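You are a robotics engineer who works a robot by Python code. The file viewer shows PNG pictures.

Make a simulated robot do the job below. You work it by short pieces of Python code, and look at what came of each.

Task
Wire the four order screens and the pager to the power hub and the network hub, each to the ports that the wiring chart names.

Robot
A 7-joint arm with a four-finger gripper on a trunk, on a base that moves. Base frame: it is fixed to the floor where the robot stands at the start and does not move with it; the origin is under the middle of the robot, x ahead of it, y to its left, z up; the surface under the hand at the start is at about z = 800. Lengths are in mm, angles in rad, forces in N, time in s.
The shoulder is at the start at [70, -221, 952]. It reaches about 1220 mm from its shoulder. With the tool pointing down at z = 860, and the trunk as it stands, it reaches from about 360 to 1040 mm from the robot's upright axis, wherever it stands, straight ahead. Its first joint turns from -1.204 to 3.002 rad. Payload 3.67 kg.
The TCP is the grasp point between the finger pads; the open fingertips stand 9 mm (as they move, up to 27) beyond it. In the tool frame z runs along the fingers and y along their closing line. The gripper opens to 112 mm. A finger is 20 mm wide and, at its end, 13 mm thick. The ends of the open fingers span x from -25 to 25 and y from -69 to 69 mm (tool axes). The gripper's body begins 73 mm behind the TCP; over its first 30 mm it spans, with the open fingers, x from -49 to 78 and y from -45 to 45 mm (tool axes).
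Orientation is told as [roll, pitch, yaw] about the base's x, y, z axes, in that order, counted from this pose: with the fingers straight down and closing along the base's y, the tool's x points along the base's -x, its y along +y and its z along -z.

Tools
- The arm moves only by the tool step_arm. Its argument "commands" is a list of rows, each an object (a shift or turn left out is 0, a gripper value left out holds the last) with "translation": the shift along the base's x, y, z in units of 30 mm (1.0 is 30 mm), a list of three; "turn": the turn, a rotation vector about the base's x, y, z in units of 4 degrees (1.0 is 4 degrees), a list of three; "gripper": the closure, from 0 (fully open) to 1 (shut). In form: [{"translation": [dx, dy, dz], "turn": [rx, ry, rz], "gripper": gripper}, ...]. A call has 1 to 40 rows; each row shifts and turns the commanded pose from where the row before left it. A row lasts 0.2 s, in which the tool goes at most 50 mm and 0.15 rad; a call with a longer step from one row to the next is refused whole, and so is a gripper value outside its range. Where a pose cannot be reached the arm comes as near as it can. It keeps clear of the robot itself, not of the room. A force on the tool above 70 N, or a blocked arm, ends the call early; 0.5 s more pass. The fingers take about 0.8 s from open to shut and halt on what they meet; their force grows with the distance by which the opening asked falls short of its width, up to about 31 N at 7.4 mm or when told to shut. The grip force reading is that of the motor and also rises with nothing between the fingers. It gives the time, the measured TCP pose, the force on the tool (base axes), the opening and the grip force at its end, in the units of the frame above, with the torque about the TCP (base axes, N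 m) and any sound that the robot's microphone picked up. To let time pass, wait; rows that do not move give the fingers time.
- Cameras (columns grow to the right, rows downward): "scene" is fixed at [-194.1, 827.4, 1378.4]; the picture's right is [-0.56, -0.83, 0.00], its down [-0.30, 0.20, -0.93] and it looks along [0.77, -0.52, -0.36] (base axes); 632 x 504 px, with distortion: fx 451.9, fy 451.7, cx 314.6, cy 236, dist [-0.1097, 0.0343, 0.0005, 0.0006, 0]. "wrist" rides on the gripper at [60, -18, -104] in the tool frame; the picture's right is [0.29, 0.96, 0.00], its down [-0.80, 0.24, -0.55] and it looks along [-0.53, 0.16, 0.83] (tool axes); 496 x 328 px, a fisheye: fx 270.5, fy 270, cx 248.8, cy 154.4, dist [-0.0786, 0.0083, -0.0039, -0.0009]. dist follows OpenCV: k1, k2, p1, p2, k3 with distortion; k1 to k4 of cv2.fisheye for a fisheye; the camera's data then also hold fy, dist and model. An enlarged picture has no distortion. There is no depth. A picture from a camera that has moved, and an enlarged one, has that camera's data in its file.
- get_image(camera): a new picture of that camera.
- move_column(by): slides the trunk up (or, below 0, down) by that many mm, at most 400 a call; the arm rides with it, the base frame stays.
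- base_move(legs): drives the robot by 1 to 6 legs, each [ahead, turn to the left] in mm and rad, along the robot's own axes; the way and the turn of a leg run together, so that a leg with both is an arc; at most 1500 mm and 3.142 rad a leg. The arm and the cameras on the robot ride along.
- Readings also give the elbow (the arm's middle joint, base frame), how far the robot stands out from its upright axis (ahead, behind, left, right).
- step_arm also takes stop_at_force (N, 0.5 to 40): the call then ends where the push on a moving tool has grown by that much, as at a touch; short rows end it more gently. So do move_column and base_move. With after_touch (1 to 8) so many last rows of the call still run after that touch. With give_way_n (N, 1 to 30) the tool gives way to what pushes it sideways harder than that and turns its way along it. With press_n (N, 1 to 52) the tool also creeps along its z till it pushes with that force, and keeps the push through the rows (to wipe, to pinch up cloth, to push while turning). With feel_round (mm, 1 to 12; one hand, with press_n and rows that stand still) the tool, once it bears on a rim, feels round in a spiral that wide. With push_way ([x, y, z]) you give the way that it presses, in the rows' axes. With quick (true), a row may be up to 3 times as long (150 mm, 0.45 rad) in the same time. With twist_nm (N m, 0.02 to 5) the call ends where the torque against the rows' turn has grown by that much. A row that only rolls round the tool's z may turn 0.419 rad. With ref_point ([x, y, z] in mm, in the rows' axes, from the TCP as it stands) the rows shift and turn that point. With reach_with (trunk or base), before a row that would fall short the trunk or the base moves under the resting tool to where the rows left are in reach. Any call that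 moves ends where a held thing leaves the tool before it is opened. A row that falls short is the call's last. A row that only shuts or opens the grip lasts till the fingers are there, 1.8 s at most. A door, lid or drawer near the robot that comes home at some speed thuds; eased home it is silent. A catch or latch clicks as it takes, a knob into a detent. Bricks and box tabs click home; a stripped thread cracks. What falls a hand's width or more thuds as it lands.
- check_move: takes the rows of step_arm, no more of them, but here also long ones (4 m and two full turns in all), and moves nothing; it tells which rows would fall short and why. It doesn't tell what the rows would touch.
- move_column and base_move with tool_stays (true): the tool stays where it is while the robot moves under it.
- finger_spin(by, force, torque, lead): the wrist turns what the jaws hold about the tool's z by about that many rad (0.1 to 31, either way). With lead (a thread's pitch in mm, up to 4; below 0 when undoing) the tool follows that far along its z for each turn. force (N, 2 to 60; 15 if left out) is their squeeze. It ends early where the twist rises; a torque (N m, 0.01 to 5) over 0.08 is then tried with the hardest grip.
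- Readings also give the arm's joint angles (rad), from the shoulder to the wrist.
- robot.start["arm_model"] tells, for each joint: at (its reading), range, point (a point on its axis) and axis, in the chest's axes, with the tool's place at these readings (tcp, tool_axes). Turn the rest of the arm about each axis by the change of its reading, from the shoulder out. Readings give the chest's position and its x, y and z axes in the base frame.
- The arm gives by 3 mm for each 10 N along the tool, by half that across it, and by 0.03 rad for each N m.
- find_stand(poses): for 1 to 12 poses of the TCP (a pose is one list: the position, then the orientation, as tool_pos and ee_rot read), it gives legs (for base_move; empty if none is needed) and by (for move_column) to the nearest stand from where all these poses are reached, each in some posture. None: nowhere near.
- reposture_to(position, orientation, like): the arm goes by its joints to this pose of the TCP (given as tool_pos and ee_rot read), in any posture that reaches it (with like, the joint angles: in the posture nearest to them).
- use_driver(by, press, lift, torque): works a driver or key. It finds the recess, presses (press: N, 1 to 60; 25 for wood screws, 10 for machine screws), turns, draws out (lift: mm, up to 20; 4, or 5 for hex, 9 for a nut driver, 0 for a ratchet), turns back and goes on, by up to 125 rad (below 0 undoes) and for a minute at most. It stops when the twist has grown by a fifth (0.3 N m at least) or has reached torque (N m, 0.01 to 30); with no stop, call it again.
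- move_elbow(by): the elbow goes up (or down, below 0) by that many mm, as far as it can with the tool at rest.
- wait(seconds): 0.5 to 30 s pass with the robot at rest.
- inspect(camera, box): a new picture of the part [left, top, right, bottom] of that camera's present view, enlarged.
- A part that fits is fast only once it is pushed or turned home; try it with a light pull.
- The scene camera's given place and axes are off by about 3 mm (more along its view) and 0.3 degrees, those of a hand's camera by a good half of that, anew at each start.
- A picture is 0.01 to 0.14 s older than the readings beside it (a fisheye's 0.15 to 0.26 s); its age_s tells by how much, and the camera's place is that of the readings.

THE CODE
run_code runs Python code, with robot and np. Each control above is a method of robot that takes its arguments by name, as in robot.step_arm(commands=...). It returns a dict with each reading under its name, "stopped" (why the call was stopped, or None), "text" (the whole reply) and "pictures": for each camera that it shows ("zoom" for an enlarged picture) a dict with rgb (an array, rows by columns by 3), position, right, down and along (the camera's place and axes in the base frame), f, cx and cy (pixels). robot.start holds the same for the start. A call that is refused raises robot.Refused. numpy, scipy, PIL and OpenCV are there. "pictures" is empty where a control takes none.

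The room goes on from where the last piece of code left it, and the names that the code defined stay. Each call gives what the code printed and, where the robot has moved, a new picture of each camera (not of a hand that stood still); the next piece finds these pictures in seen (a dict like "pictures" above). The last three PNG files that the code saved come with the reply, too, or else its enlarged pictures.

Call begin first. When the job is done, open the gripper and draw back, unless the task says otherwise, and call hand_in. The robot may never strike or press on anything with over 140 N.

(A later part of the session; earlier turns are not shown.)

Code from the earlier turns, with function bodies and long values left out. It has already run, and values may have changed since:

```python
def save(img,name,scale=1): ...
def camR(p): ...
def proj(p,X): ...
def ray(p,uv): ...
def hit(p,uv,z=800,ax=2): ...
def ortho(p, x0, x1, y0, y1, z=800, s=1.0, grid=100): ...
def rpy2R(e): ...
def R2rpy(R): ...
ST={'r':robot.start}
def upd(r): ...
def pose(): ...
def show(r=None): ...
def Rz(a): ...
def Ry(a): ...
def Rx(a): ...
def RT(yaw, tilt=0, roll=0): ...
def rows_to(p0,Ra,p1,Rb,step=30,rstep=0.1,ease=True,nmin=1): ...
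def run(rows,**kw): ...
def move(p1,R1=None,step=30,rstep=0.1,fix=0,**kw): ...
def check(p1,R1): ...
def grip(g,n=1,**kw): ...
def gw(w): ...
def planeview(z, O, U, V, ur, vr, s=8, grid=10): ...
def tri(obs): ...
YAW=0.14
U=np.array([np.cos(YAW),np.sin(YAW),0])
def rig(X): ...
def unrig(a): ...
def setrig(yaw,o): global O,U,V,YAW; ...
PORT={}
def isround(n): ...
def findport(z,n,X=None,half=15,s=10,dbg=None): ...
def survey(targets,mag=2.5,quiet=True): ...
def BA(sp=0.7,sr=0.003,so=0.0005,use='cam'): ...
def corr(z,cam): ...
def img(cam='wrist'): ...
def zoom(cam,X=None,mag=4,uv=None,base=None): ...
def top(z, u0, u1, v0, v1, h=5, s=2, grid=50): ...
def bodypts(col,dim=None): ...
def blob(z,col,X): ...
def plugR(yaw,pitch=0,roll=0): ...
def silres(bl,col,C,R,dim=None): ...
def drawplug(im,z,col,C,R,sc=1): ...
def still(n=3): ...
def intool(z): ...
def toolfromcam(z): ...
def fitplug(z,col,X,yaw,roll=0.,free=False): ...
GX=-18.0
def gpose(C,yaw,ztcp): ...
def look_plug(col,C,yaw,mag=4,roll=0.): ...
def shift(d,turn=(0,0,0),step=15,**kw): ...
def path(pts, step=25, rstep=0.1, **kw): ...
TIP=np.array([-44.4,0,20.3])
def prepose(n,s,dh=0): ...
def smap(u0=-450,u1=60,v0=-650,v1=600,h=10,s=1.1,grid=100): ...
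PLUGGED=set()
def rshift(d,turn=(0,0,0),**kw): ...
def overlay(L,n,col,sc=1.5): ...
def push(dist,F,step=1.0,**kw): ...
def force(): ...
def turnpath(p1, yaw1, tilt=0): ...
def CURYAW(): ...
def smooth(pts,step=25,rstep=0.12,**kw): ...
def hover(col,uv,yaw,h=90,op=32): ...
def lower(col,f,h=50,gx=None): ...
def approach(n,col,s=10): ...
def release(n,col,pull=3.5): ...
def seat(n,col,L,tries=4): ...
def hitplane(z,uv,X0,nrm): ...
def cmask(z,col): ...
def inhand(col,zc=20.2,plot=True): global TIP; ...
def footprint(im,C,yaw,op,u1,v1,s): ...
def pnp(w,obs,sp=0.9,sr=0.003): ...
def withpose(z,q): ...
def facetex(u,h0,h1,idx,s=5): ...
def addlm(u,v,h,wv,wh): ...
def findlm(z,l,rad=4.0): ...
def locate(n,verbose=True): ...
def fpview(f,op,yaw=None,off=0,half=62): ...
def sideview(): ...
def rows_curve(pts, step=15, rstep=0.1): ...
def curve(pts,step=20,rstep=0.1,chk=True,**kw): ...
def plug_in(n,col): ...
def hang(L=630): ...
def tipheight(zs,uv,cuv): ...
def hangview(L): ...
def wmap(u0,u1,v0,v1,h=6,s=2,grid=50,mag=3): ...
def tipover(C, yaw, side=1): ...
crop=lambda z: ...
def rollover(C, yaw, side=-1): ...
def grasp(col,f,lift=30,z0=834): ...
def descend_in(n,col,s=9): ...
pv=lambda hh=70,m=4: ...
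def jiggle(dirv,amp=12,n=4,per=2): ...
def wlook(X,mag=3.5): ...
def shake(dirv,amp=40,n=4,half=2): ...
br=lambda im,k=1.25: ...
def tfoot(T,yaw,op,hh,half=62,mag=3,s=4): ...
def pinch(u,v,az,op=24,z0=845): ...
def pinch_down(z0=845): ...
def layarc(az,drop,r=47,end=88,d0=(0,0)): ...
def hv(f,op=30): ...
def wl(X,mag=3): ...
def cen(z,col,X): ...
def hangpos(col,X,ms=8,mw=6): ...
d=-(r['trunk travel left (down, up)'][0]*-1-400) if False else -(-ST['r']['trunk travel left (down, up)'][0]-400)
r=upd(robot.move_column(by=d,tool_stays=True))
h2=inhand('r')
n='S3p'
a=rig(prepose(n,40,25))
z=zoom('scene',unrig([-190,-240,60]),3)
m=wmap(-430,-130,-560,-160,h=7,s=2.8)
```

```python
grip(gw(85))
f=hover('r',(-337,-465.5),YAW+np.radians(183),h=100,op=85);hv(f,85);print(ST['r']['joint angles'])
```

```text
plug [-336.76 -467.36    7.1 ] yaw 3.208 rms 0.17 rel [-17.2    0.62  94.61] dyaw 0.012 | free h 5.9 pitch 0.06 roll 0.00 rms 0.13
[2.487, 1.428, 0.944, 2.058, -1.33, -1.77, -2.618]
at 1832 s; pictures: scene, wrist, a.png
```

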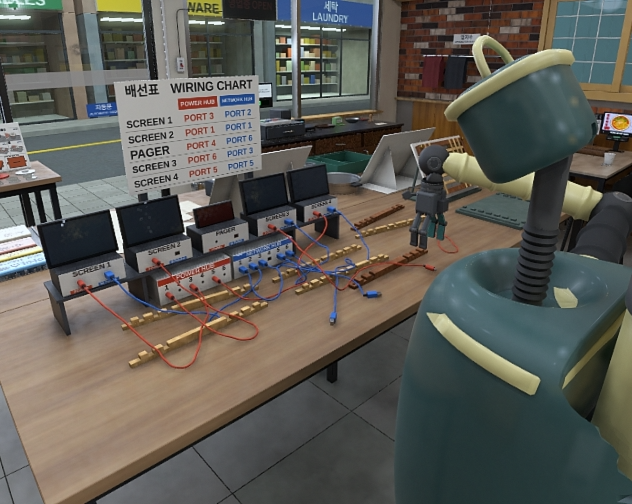

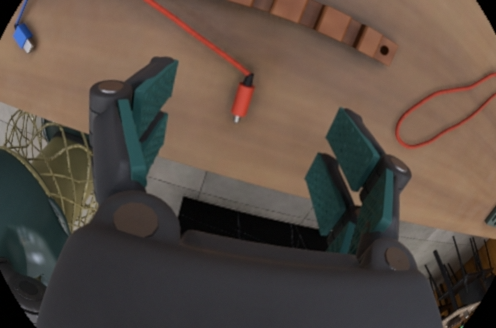

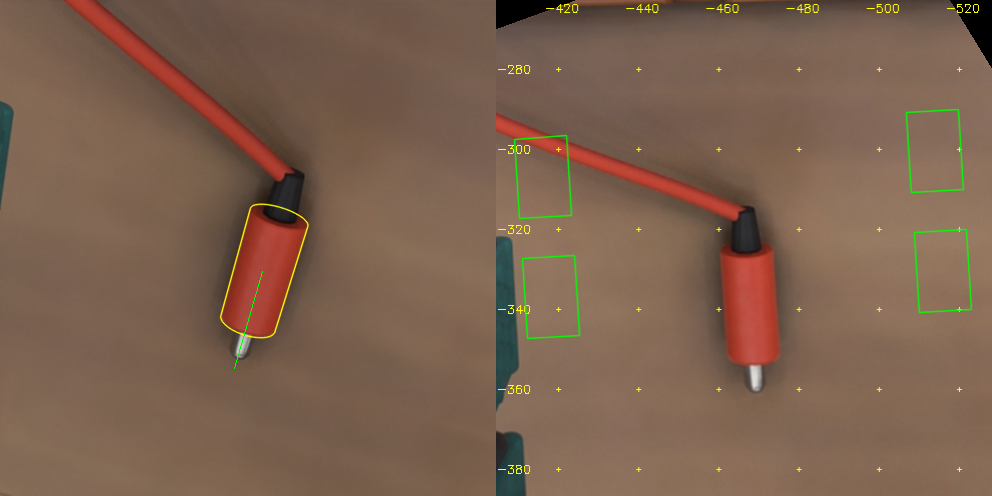

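```python
grip(gw(32));f=lower('r',f,h=55)
g=dict(f);g['dyaw']=f['dyaw']-np.radians(14);g['rel']=f['rel']+np.array([2.3,0,0])
p,R=pose();d=R@np.array([g['rel'][0]-GX,g['rel'][1],0]);dy=g['dyaw']
d=d+R@np.array([GX,0,0])-Rz(dy)@R@np.array([GX,0,0]);d[2]=0
print(rig(p+d),CURYAW()+dy-YAW)
shift(d,(0,0,dy));print(rig(pose()[0]))
m=wmap(-370,-270,-520,-410,h=7,s=7,grid=10,mag=2.5);save(m,'a.png')
```

```text
plug [-339.16 -465.94    7.1 ] yaw 3.206 rms 0.37 rel [-19.93   0.59  46.12] dyaw 0.003 | free h 1.9 pitch 0.16 roll -0.00 rms 0.23
[-316.7  -471.71   53.3 ] 2.9645490446196225
[-316.04 -471.9    53.6 ]
at 1836 s; pictures: scene, wrist, a.png
```

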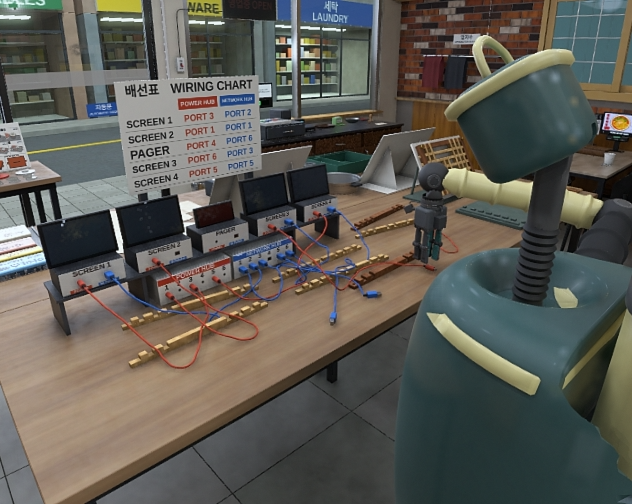

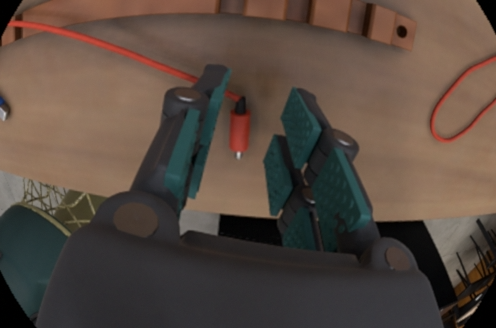

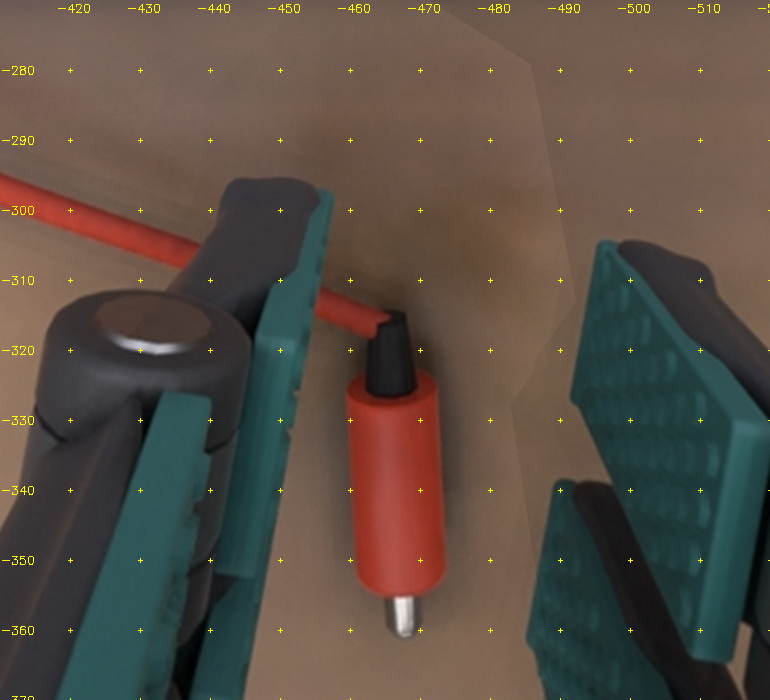

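```python
if pinch_down(z0=836):
    shift([0,0,30]);h=inhand('r');save(h['im'],'a.png',1.5)
```

```text
touch 831.0
too high
at 1840 s; pictures: scene, wrist
```

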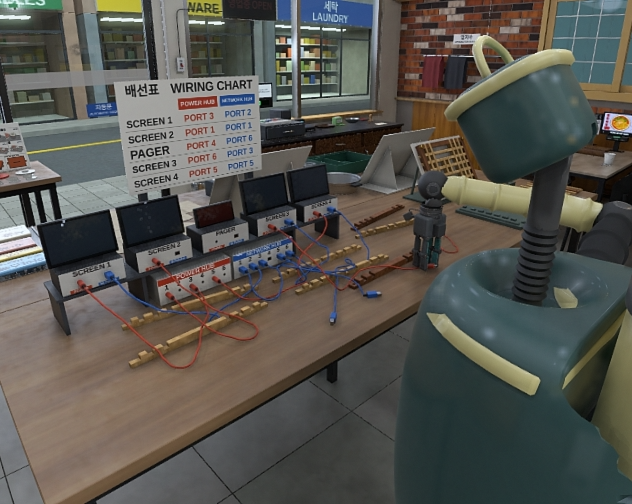

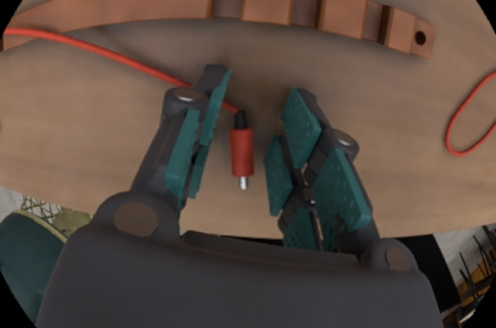

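```python
p,R=pose();z=zoom('scene',p+[0,0,-20],10);w=zoom('wrist',p+R@[0,-5,24],3)
save(np.hstack([br(z['rgb'][:496]),br(w['rgb'])]),'a.png',1.3);show()
```

```text
t 1839.9 p [633.0, -126.2, 831.0] rpy [-0.006, 0.003, 3.117] F [-0.4, 1.0, 2.0] T [0.09, -0.01, 0.01] w 32.8 ff 0.3 stop stopped in row 9: the force on the tool changed by as much as was asked; the commanded pose now lies on the row's line, as far along as the tool got
at 1840 s; pictures: a.png
```

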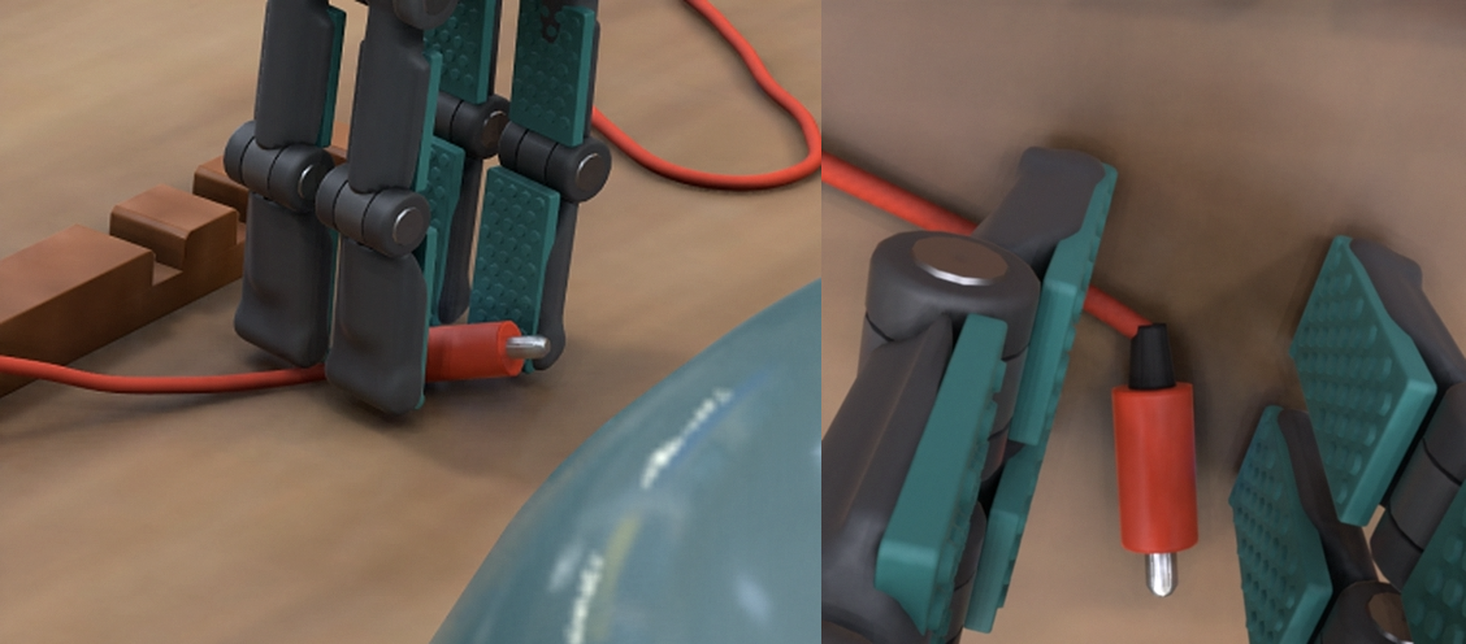

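```python
shift([0,0,16],step=5);rshift([2.2,-0.8,0],(0,0,-0.07))
p,R=pose();shift([0,0,837-p[2]],step=4,stop_at_force=3)
r=upd(robot.step_arm(commands=[dict(translation=[0,0,-0.8/30])]*16,stop_at_force=2.5));show()
p,R=pose();z=zoom('scene',p+[0,0,-20],10);w=zoom('wrist',p+R@[0,-5,24],3)
save(np.hstack([br(z['rgb'][:496]),br(w['rgb'])]),'a.png',1.3)
```

```text
t 1847.5 p [635.5, -125.8, 828.3] rpy [-0.004, 0.002, 3.049] F [0.9, 0.8, 1.6] T [-0.05, 0.01, 0.0] w 32.4 ff 0.0 stop stopped in row 15: the force on the tool changed by as much as was asked; the commanded pose now lies on the row's line, as far along as the tool got
at 1847 s; pictures: scene, wrist, a.png
```

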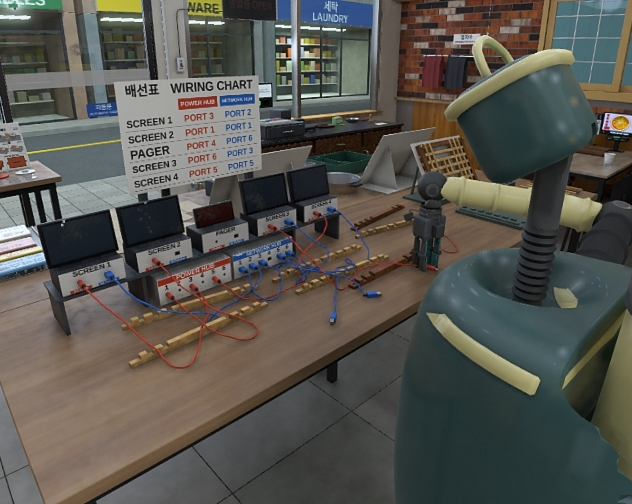

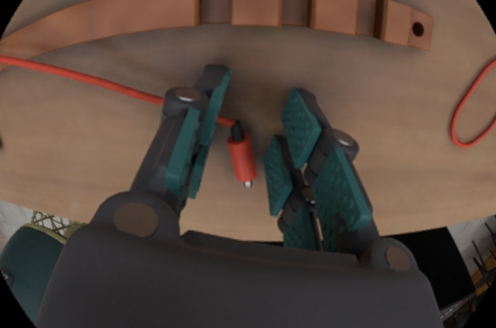

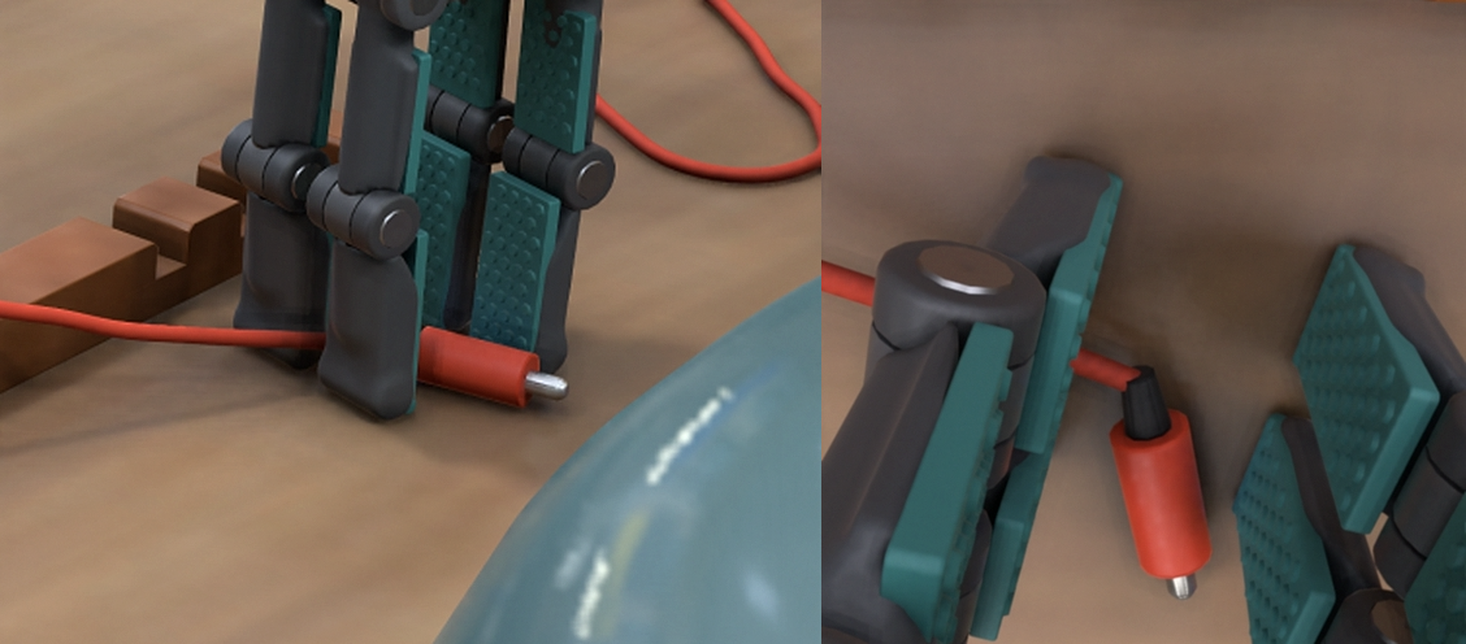

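```python
shift([0,0,1.5]);p,R=pose()
shift(R@np.array([-2,0,0]),(0,0,0.2))
r=upd(robot.step_arm(commands=[dict(translation=[0,0,-0.7/30])]*8,stop_at_force=2.5))
p,R=pose();w=zoom('wrist',p+R@[-10,0,24],3);print(p)
grip(1,1);still(1);show()
shift([0,0,30]);h=inhand('r');z=zoom('scene',pose()[0]+[0,0,-20],12)
save(np.hstack([br(w['rgb']),h['im'],br(z['rgb'][:496])]),'a.png')
```

```text
[ 633.5 -126.1  828.4]
t 1852.0 p [633.6, -125.8, 828.3] rpy [0.001, 0.001, -3.035] F [0.0, -0.8, -0.4] T [0.01, 0.01, -0.01] w 13.1 ff 30.4 stop None
in hand: front x -35.6, right edge y 5.4, width 13.1 TIP [-45.31   0.    20.2 ]
at 1853 s; pictures: scene, wrist, a.png
```

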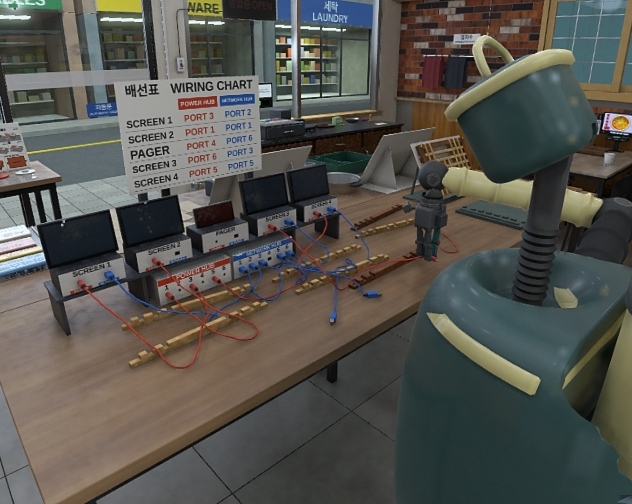

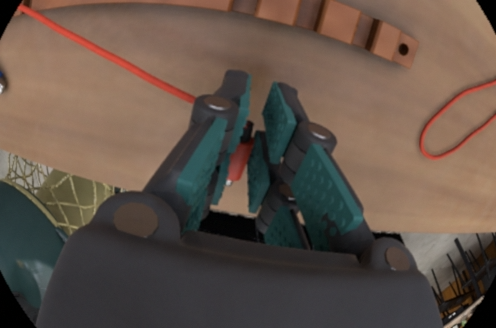

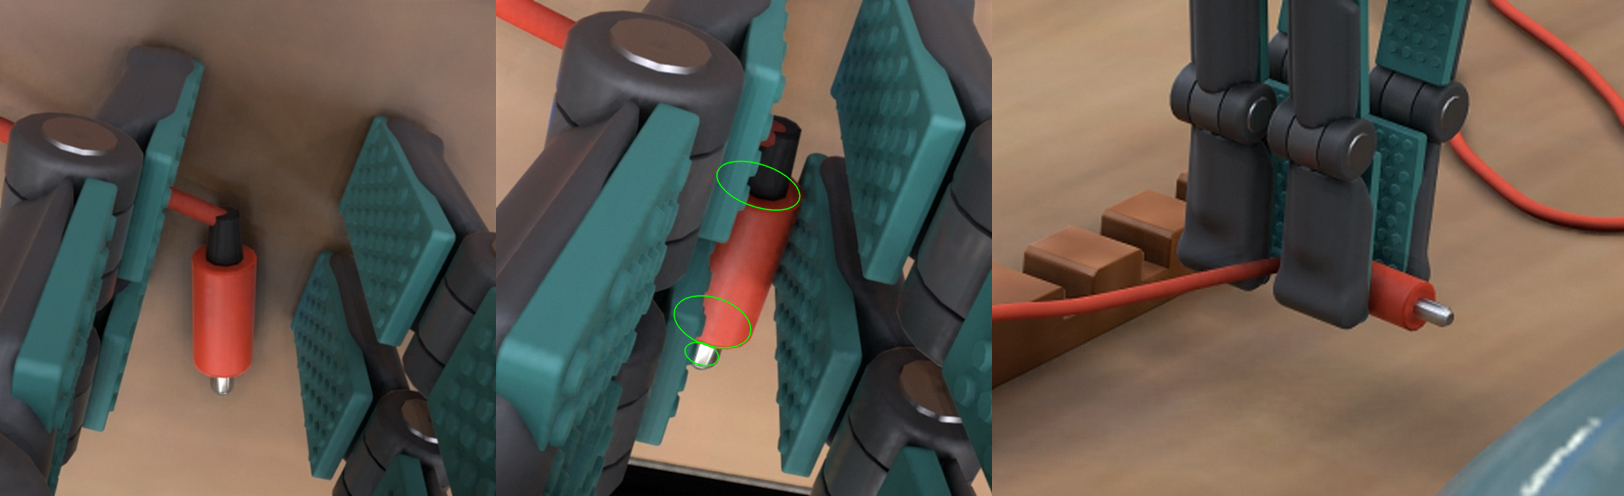

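```python
y=CURYAW()
curve([(-310,-440,140,y),(-270,-340,280,y-1.0),(-220,-200,370,y-2.2),(-170,-60,380,YAW)],step=16,rstep=0.12)
h2=inhand('r');TIP[1]=0.25
z=zoom('scene',unrig([-130,-90,170]),2.8)
save(np.hstack([z['rgb'][:496],h2['im']]),'a.png',1.3);show()
```

```text
in hand: front x -35.5, right edge y 5.9, width 13.1 TIP [-45.18   0.    20.2 ]
t 1863.0 p [715.5, 304.0, 1179.2] rpy [-0.005, 0.003, 0.154] F [0.2, 0.6, 0.3] T [0.0, 0.01, -0.01] w 13.1 ff 30.6 stop None
at 1863 s; pictures: scene, wrist, a.png
```

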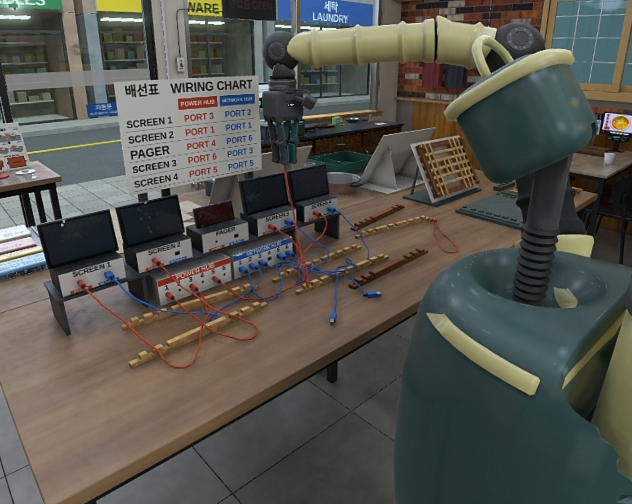

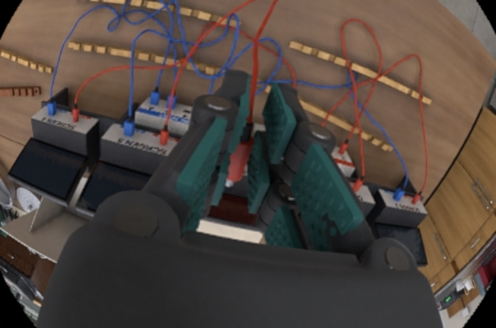

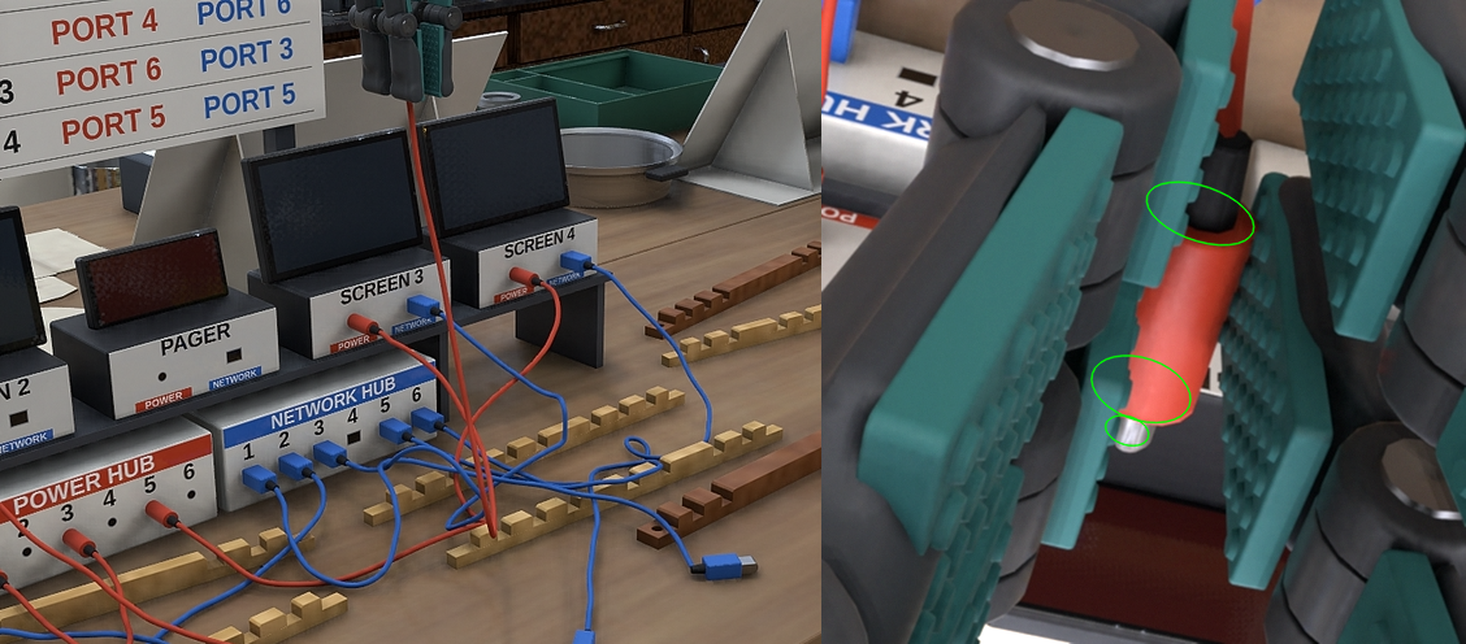

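```python
n='P6';a=rig(prepose(n,14,45))
curve([(-180,-10,270,YAW),(-170,20,170,YAW),(a[0]-20,a[1],120,YAW),(*a,YAW)],step=12)
h2=inhand('r');TIP[1]=0.25
z=zoom('scene',unrig([-110,-30,40]),4);w=zoom('wrist',PORT[n]-50*U,2)
save(np.hstack([z['rgb'][:496],w['rgb']]),'a.png',1.3);show()
```

```text
in hand: front x -35.6, right edge y 5.5, width 12.2 TIP [-45.33   0.    20.2 ]
t 1871.2 p [811.6, 406.3, 893.3] rpy [0.003, -0.004, 0.154] F [0.3, -0.6, -0.2] T [-0.01, 0.03, 0.0] w 12.2 ff 31.0 stop None
at 1871 s; pictures: scene, wrist, a.png
```

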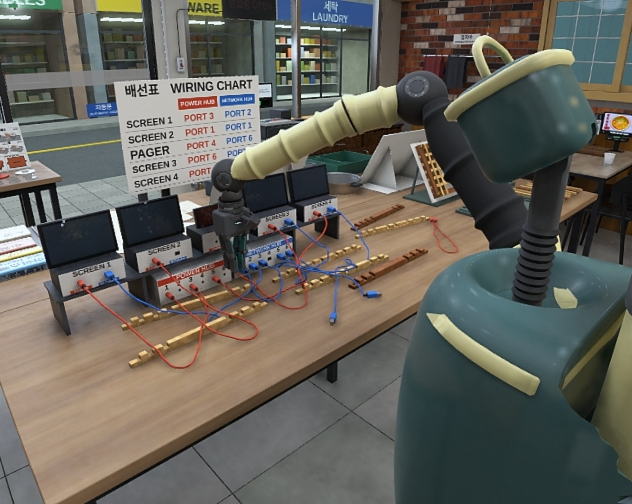

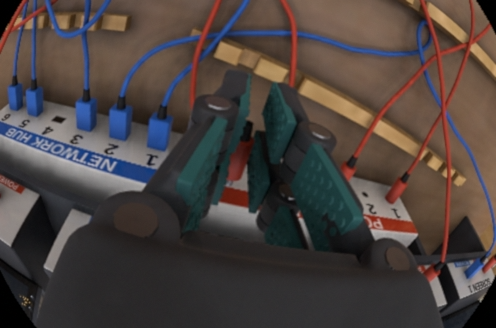

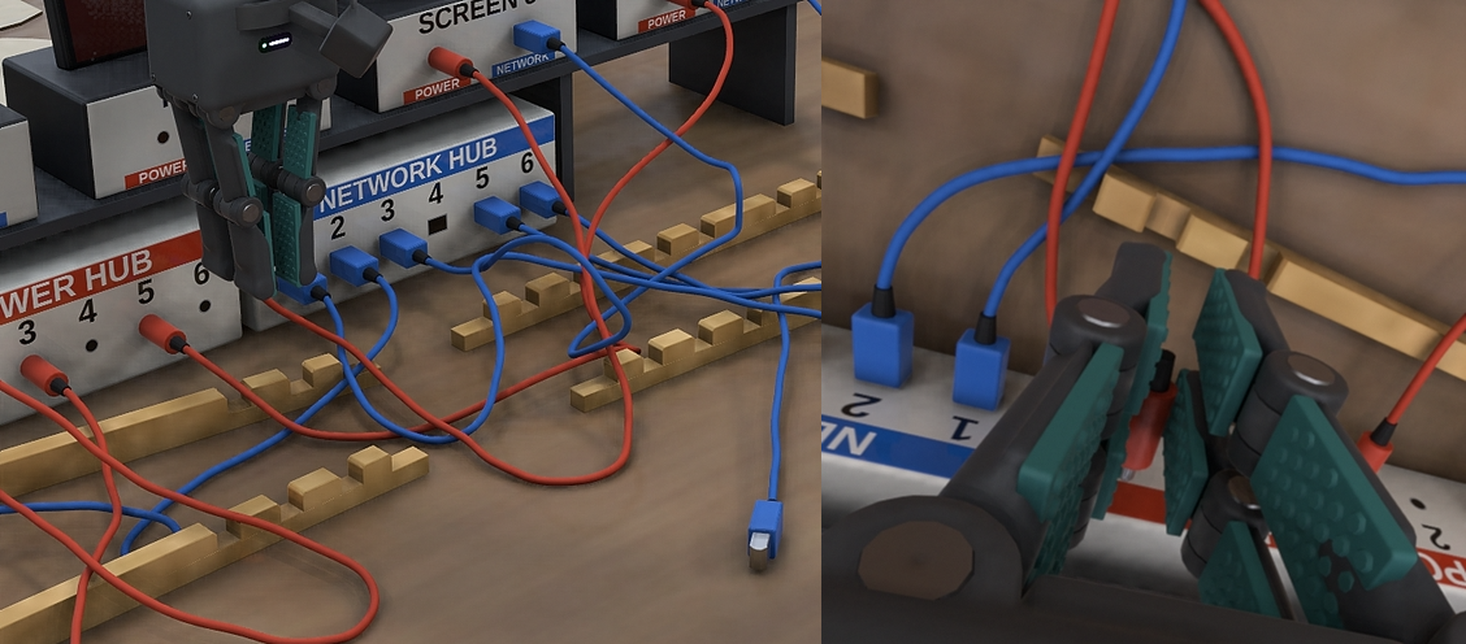

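```python
L,ok=descend_in('P6','r',s=6);print(len(PLUGGED),PLUGGED)
```

```text
tip-port [-15.73   2.33  45.82] rot [ 3. -5. -2.] holes 2 marks 19 res 1.3 dcam [-1.5   0.95  1.27]
tip-port [-3.71 -0.98  0.82] rot [ 4. -4. -2.] holes 3 marks 14 res 2.2 dcam [0.39 0.15 1.64]
tip-port [-4.23 -1.06  0.07] rot [ 4. -6. -2.] holes 3 marks 14 res 1.9 dcam [ 0.2  -1.27 -0.16]
tip-port [-4.78 -0.27 -0.3 ] rot [ 3. -5. -2.] holes 2 marks 14 res 2.0 dcam [ 0.18 -0.43 -0.18]
push: rig [-44.02  24.66  48.3 ] F [-0.25  0.34 -0.4 ] | stopped in row 9: the force on the tool changed by | []
tip-port [ 0.3   0.76 -0.42] rot [ 3. -4. -2.] holes 2 marks 15 res 2.0 dcam [-0.39  1.24 -0.56]
push: rig [-40.15  25.47  47.5 ] F [-6.14  2.17  0.7 ] |  | []
tip-port [ 3.36 -0.09 -0.19] rot [ 4. -2.  0.] holes 2 marks 16 res 1.8 dcam [-0.24  0.64  0.84]
push: rig [-33.96  24.91  48.6 ] F [-19.36  -2.74   2.1 ] |  | ['heard: snap']
tip-port [10.05 -0.02 -0.2 ] rot [ 0.  8. -1.] holes 2 marks 20 res 2.0 dcam [ 0.01  0.63 -0.22]
pull test F [5.21 0.3  0.1 ] depth before/after 10.0 10.0
P6 DONE
16 {'S1n', 'S4n', 'S3p', 'P1', 'S4p', 'S3n', 'P6', 'P5', 'S2p', 'N5', 'N2', 'S1p', 'P3', 'N3', 'N1', 'N6'}
at 1896 s; pictures: scene, wrist, a.png
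```

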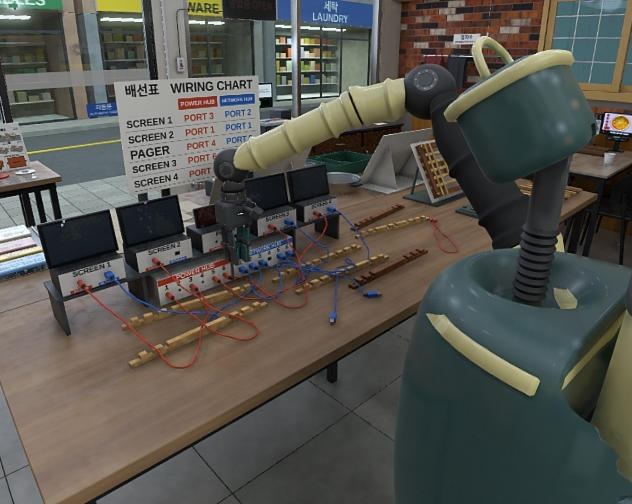

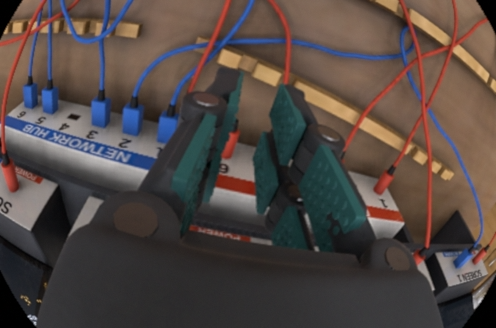

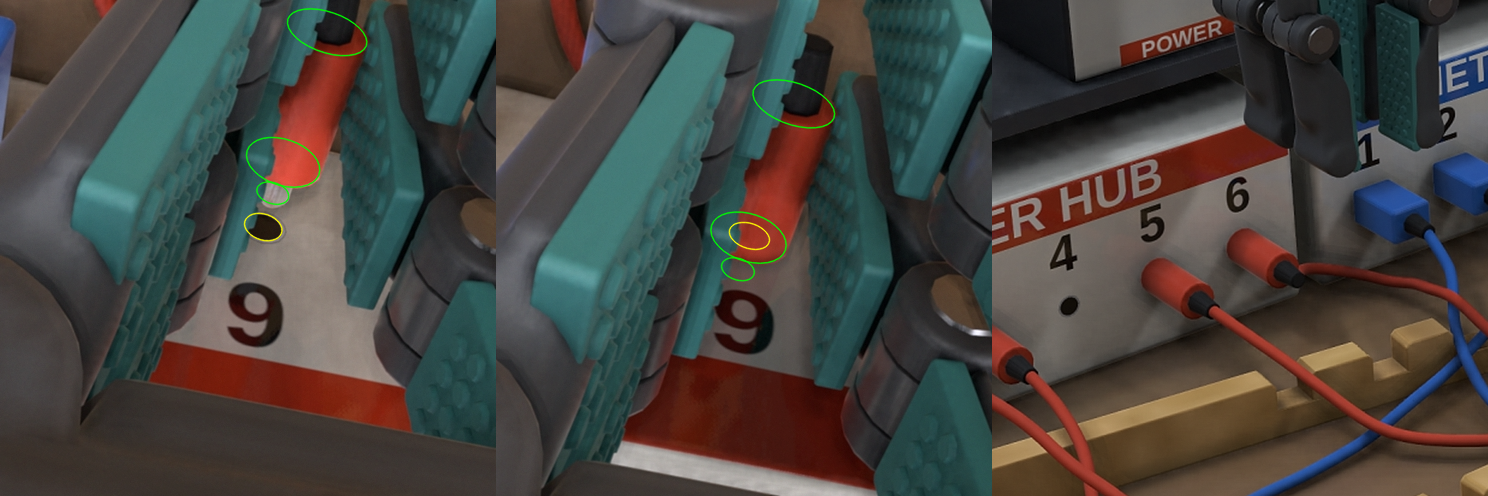

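```python
curve([(-110,10,220,YAW),(-220,-400,280,YAW),(-230,-770,200,YAW)],step=30);grip(0)
m=wmap(-360,-40,-940,-580,h=6,s=3)
save(m,'a.png')
```

```text
at 1906 s; pictures: scene, wrist, a.png
```

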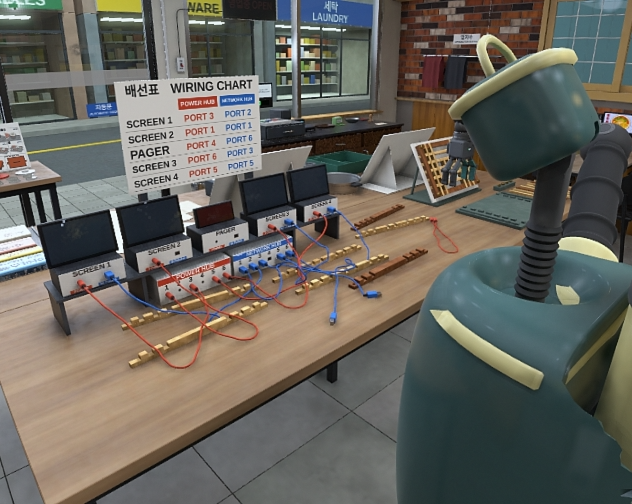

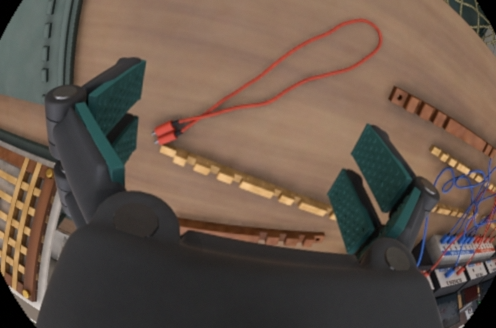

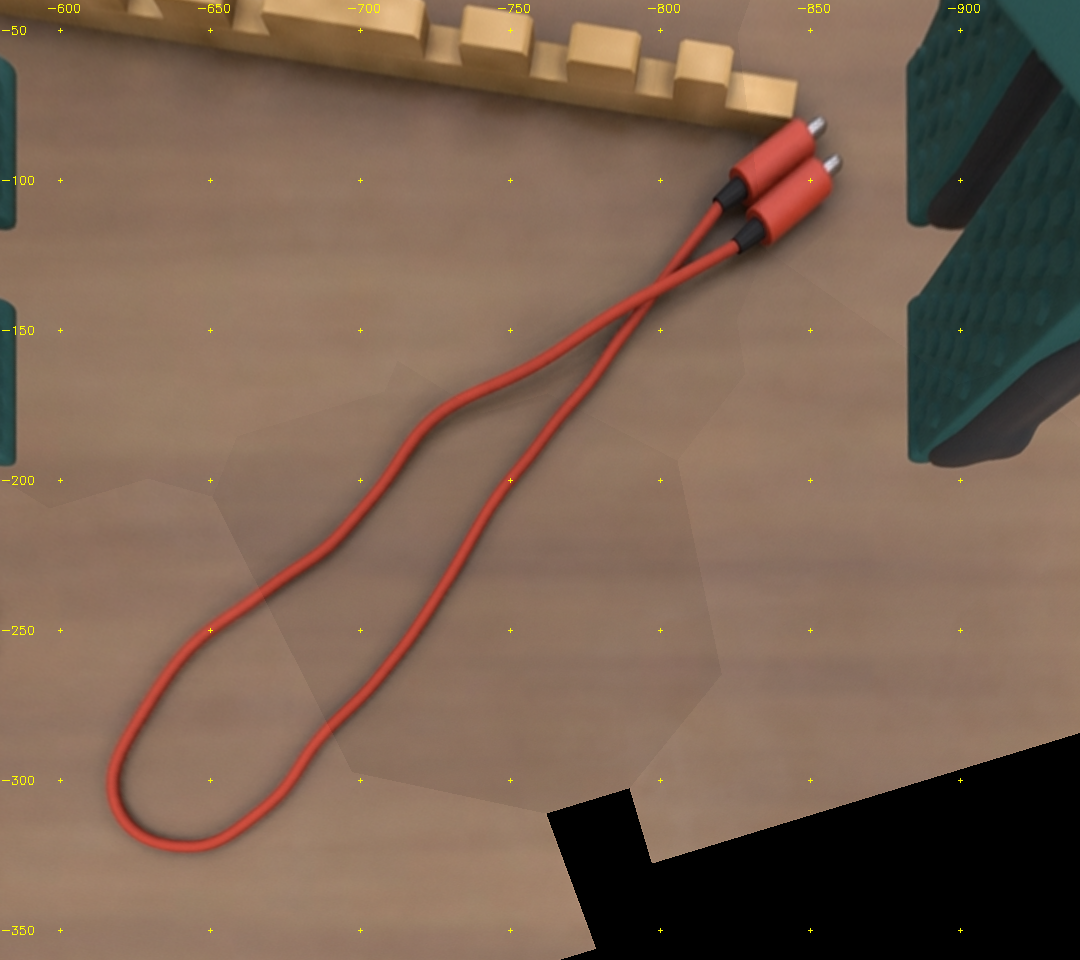

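```python
m=pinch(-197,-706,np.radians(-38),op=22);save(m,'a.png');print(rig(pose()[0]))
```

```text
[-198.29 -707.4    67.6 ]
at 1912 s; pictures: scene, wrist, a.png
```

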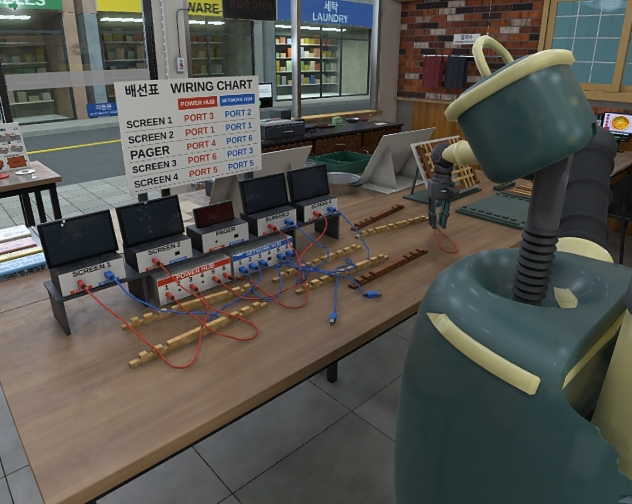

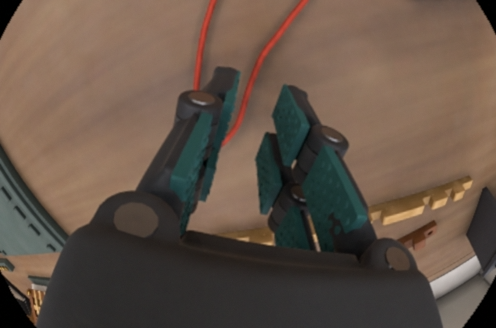

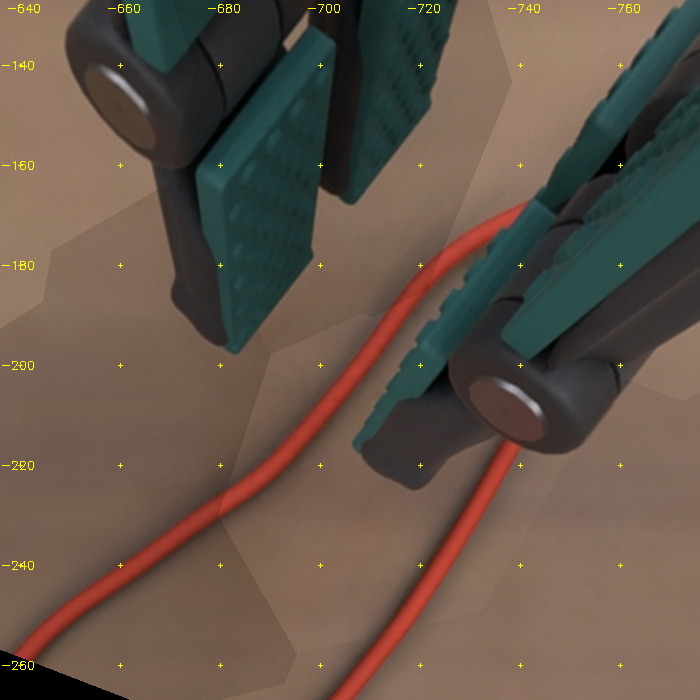

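```python
rshift([-1,0,0])
if pinch_down(z0=838):
    y=CURYAW()
    curve([(-200,-700,55,y),(-195,-640,60,y-0.35),(-180,-560,55,y-0.7),(-175,-535,45,y-0.8)],step=8)
    save(zoom('scene',unrig([-190,-690,30]),4.5)['rgb'],'a.png',1.6)
```

```text
touch 826.8
t 1918.8 p [787.7, -341.5, 828.0] rpy [0.005, 0.002, -0.507] F [0.0, 0.0, -0.5] T [0.01, -0.03, 0.03] w 3.1 ff 30.7 stop None
at 1925 s; pictures: scene, wrist, a.png
```

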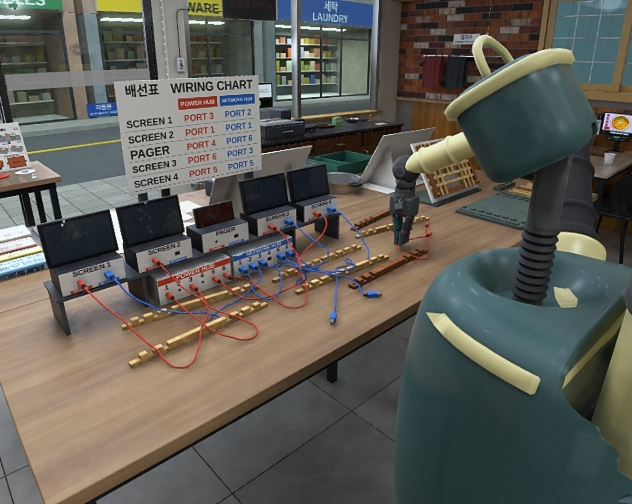

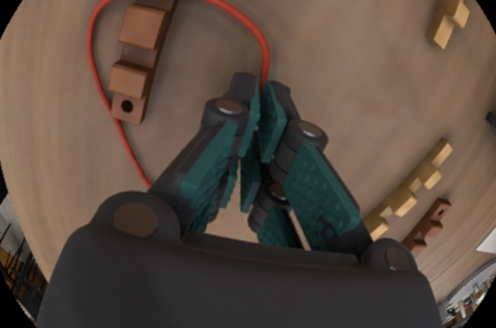

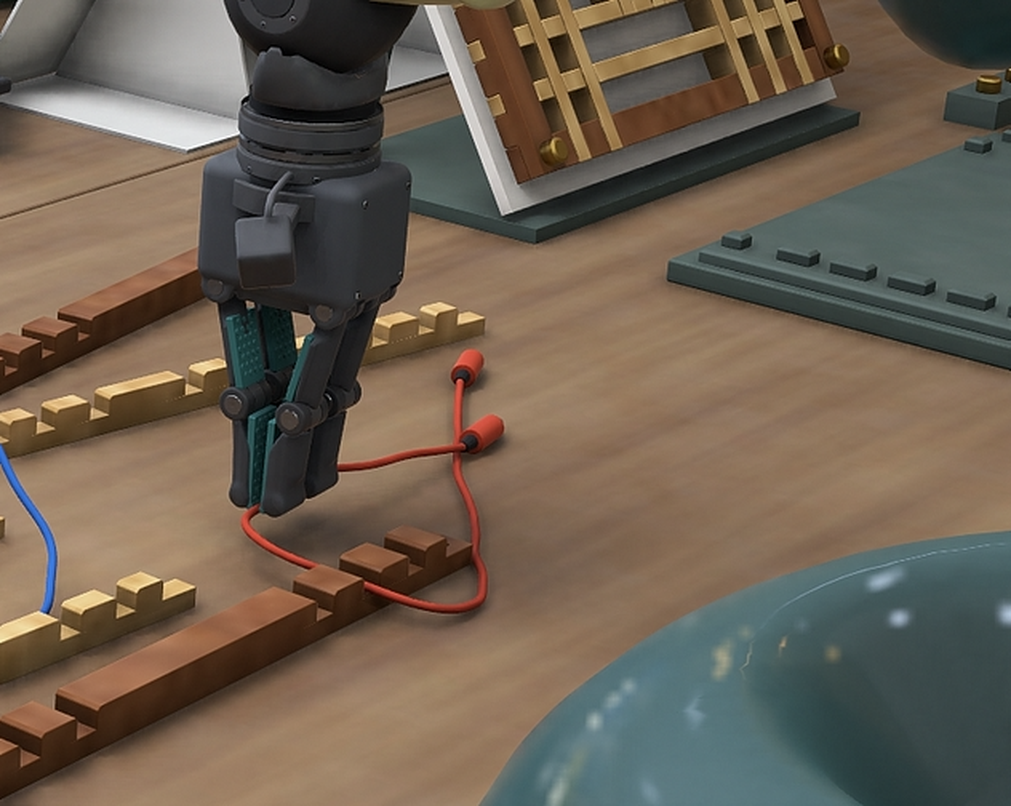

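```python
y=CURYAW()
curve([(-185,-545,130,y),(-150,-560,150,y)],step=8)
a1=zoom('scene',unrig([-190,-660,50]),4.5)['rgb']
curve([(-110,-560,140,y+0.3),(-105,-540,90,y+0.3)],step=8)
a2=zoom('scene',unrig([-190,-660,50]),4.5)['rgb']
save(np.hstack([a1,a2]),'a.png',1.2)
```

```text
at 1934 s; pictures: scene, wrist, a.png
```

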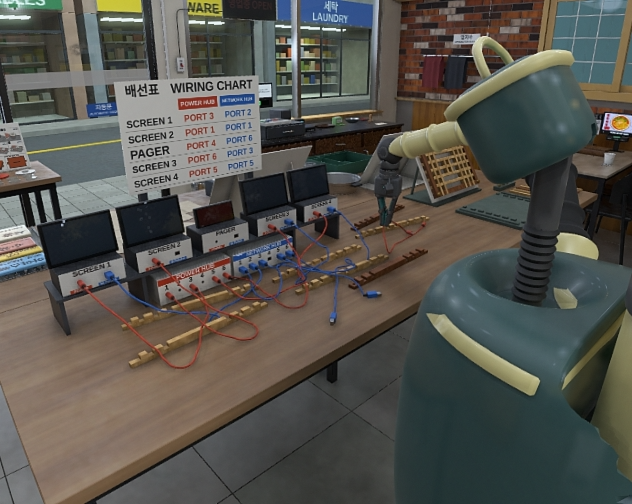

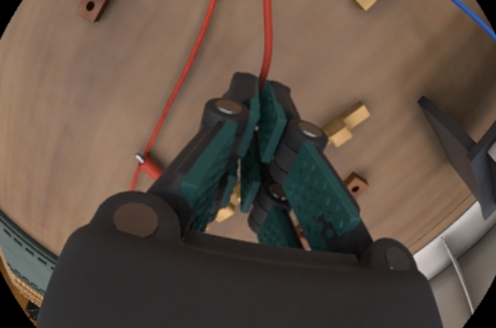

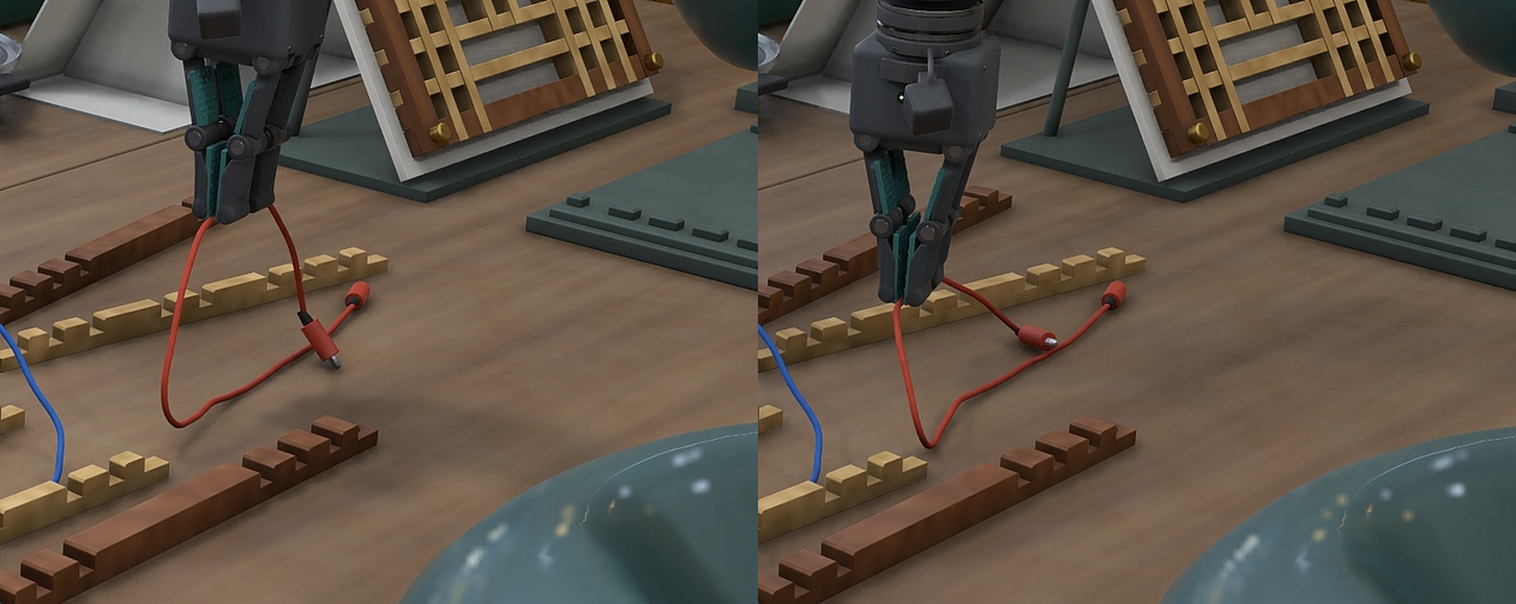

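```python
y=CURYAW()
curve([(-112,-505,75,y),(-115,-495,48,y)],step=6)
grip(gw(30));rshift([0,0,50],step=8)
a1=zoom('scene',unrig([-150,-620,50]),4.5)['rgb']
save(a1,'b.png')
curve([(-150,-560,170,y),(-170,-680,190,YAW-0.8)],step=20);grip(0)
m=wmap(-260,-20,-860,-480,h=6,s=3);save(m,'a.png')
```

```text
at 1947 s; pictures: scene, wrist, b.png, a.png
```

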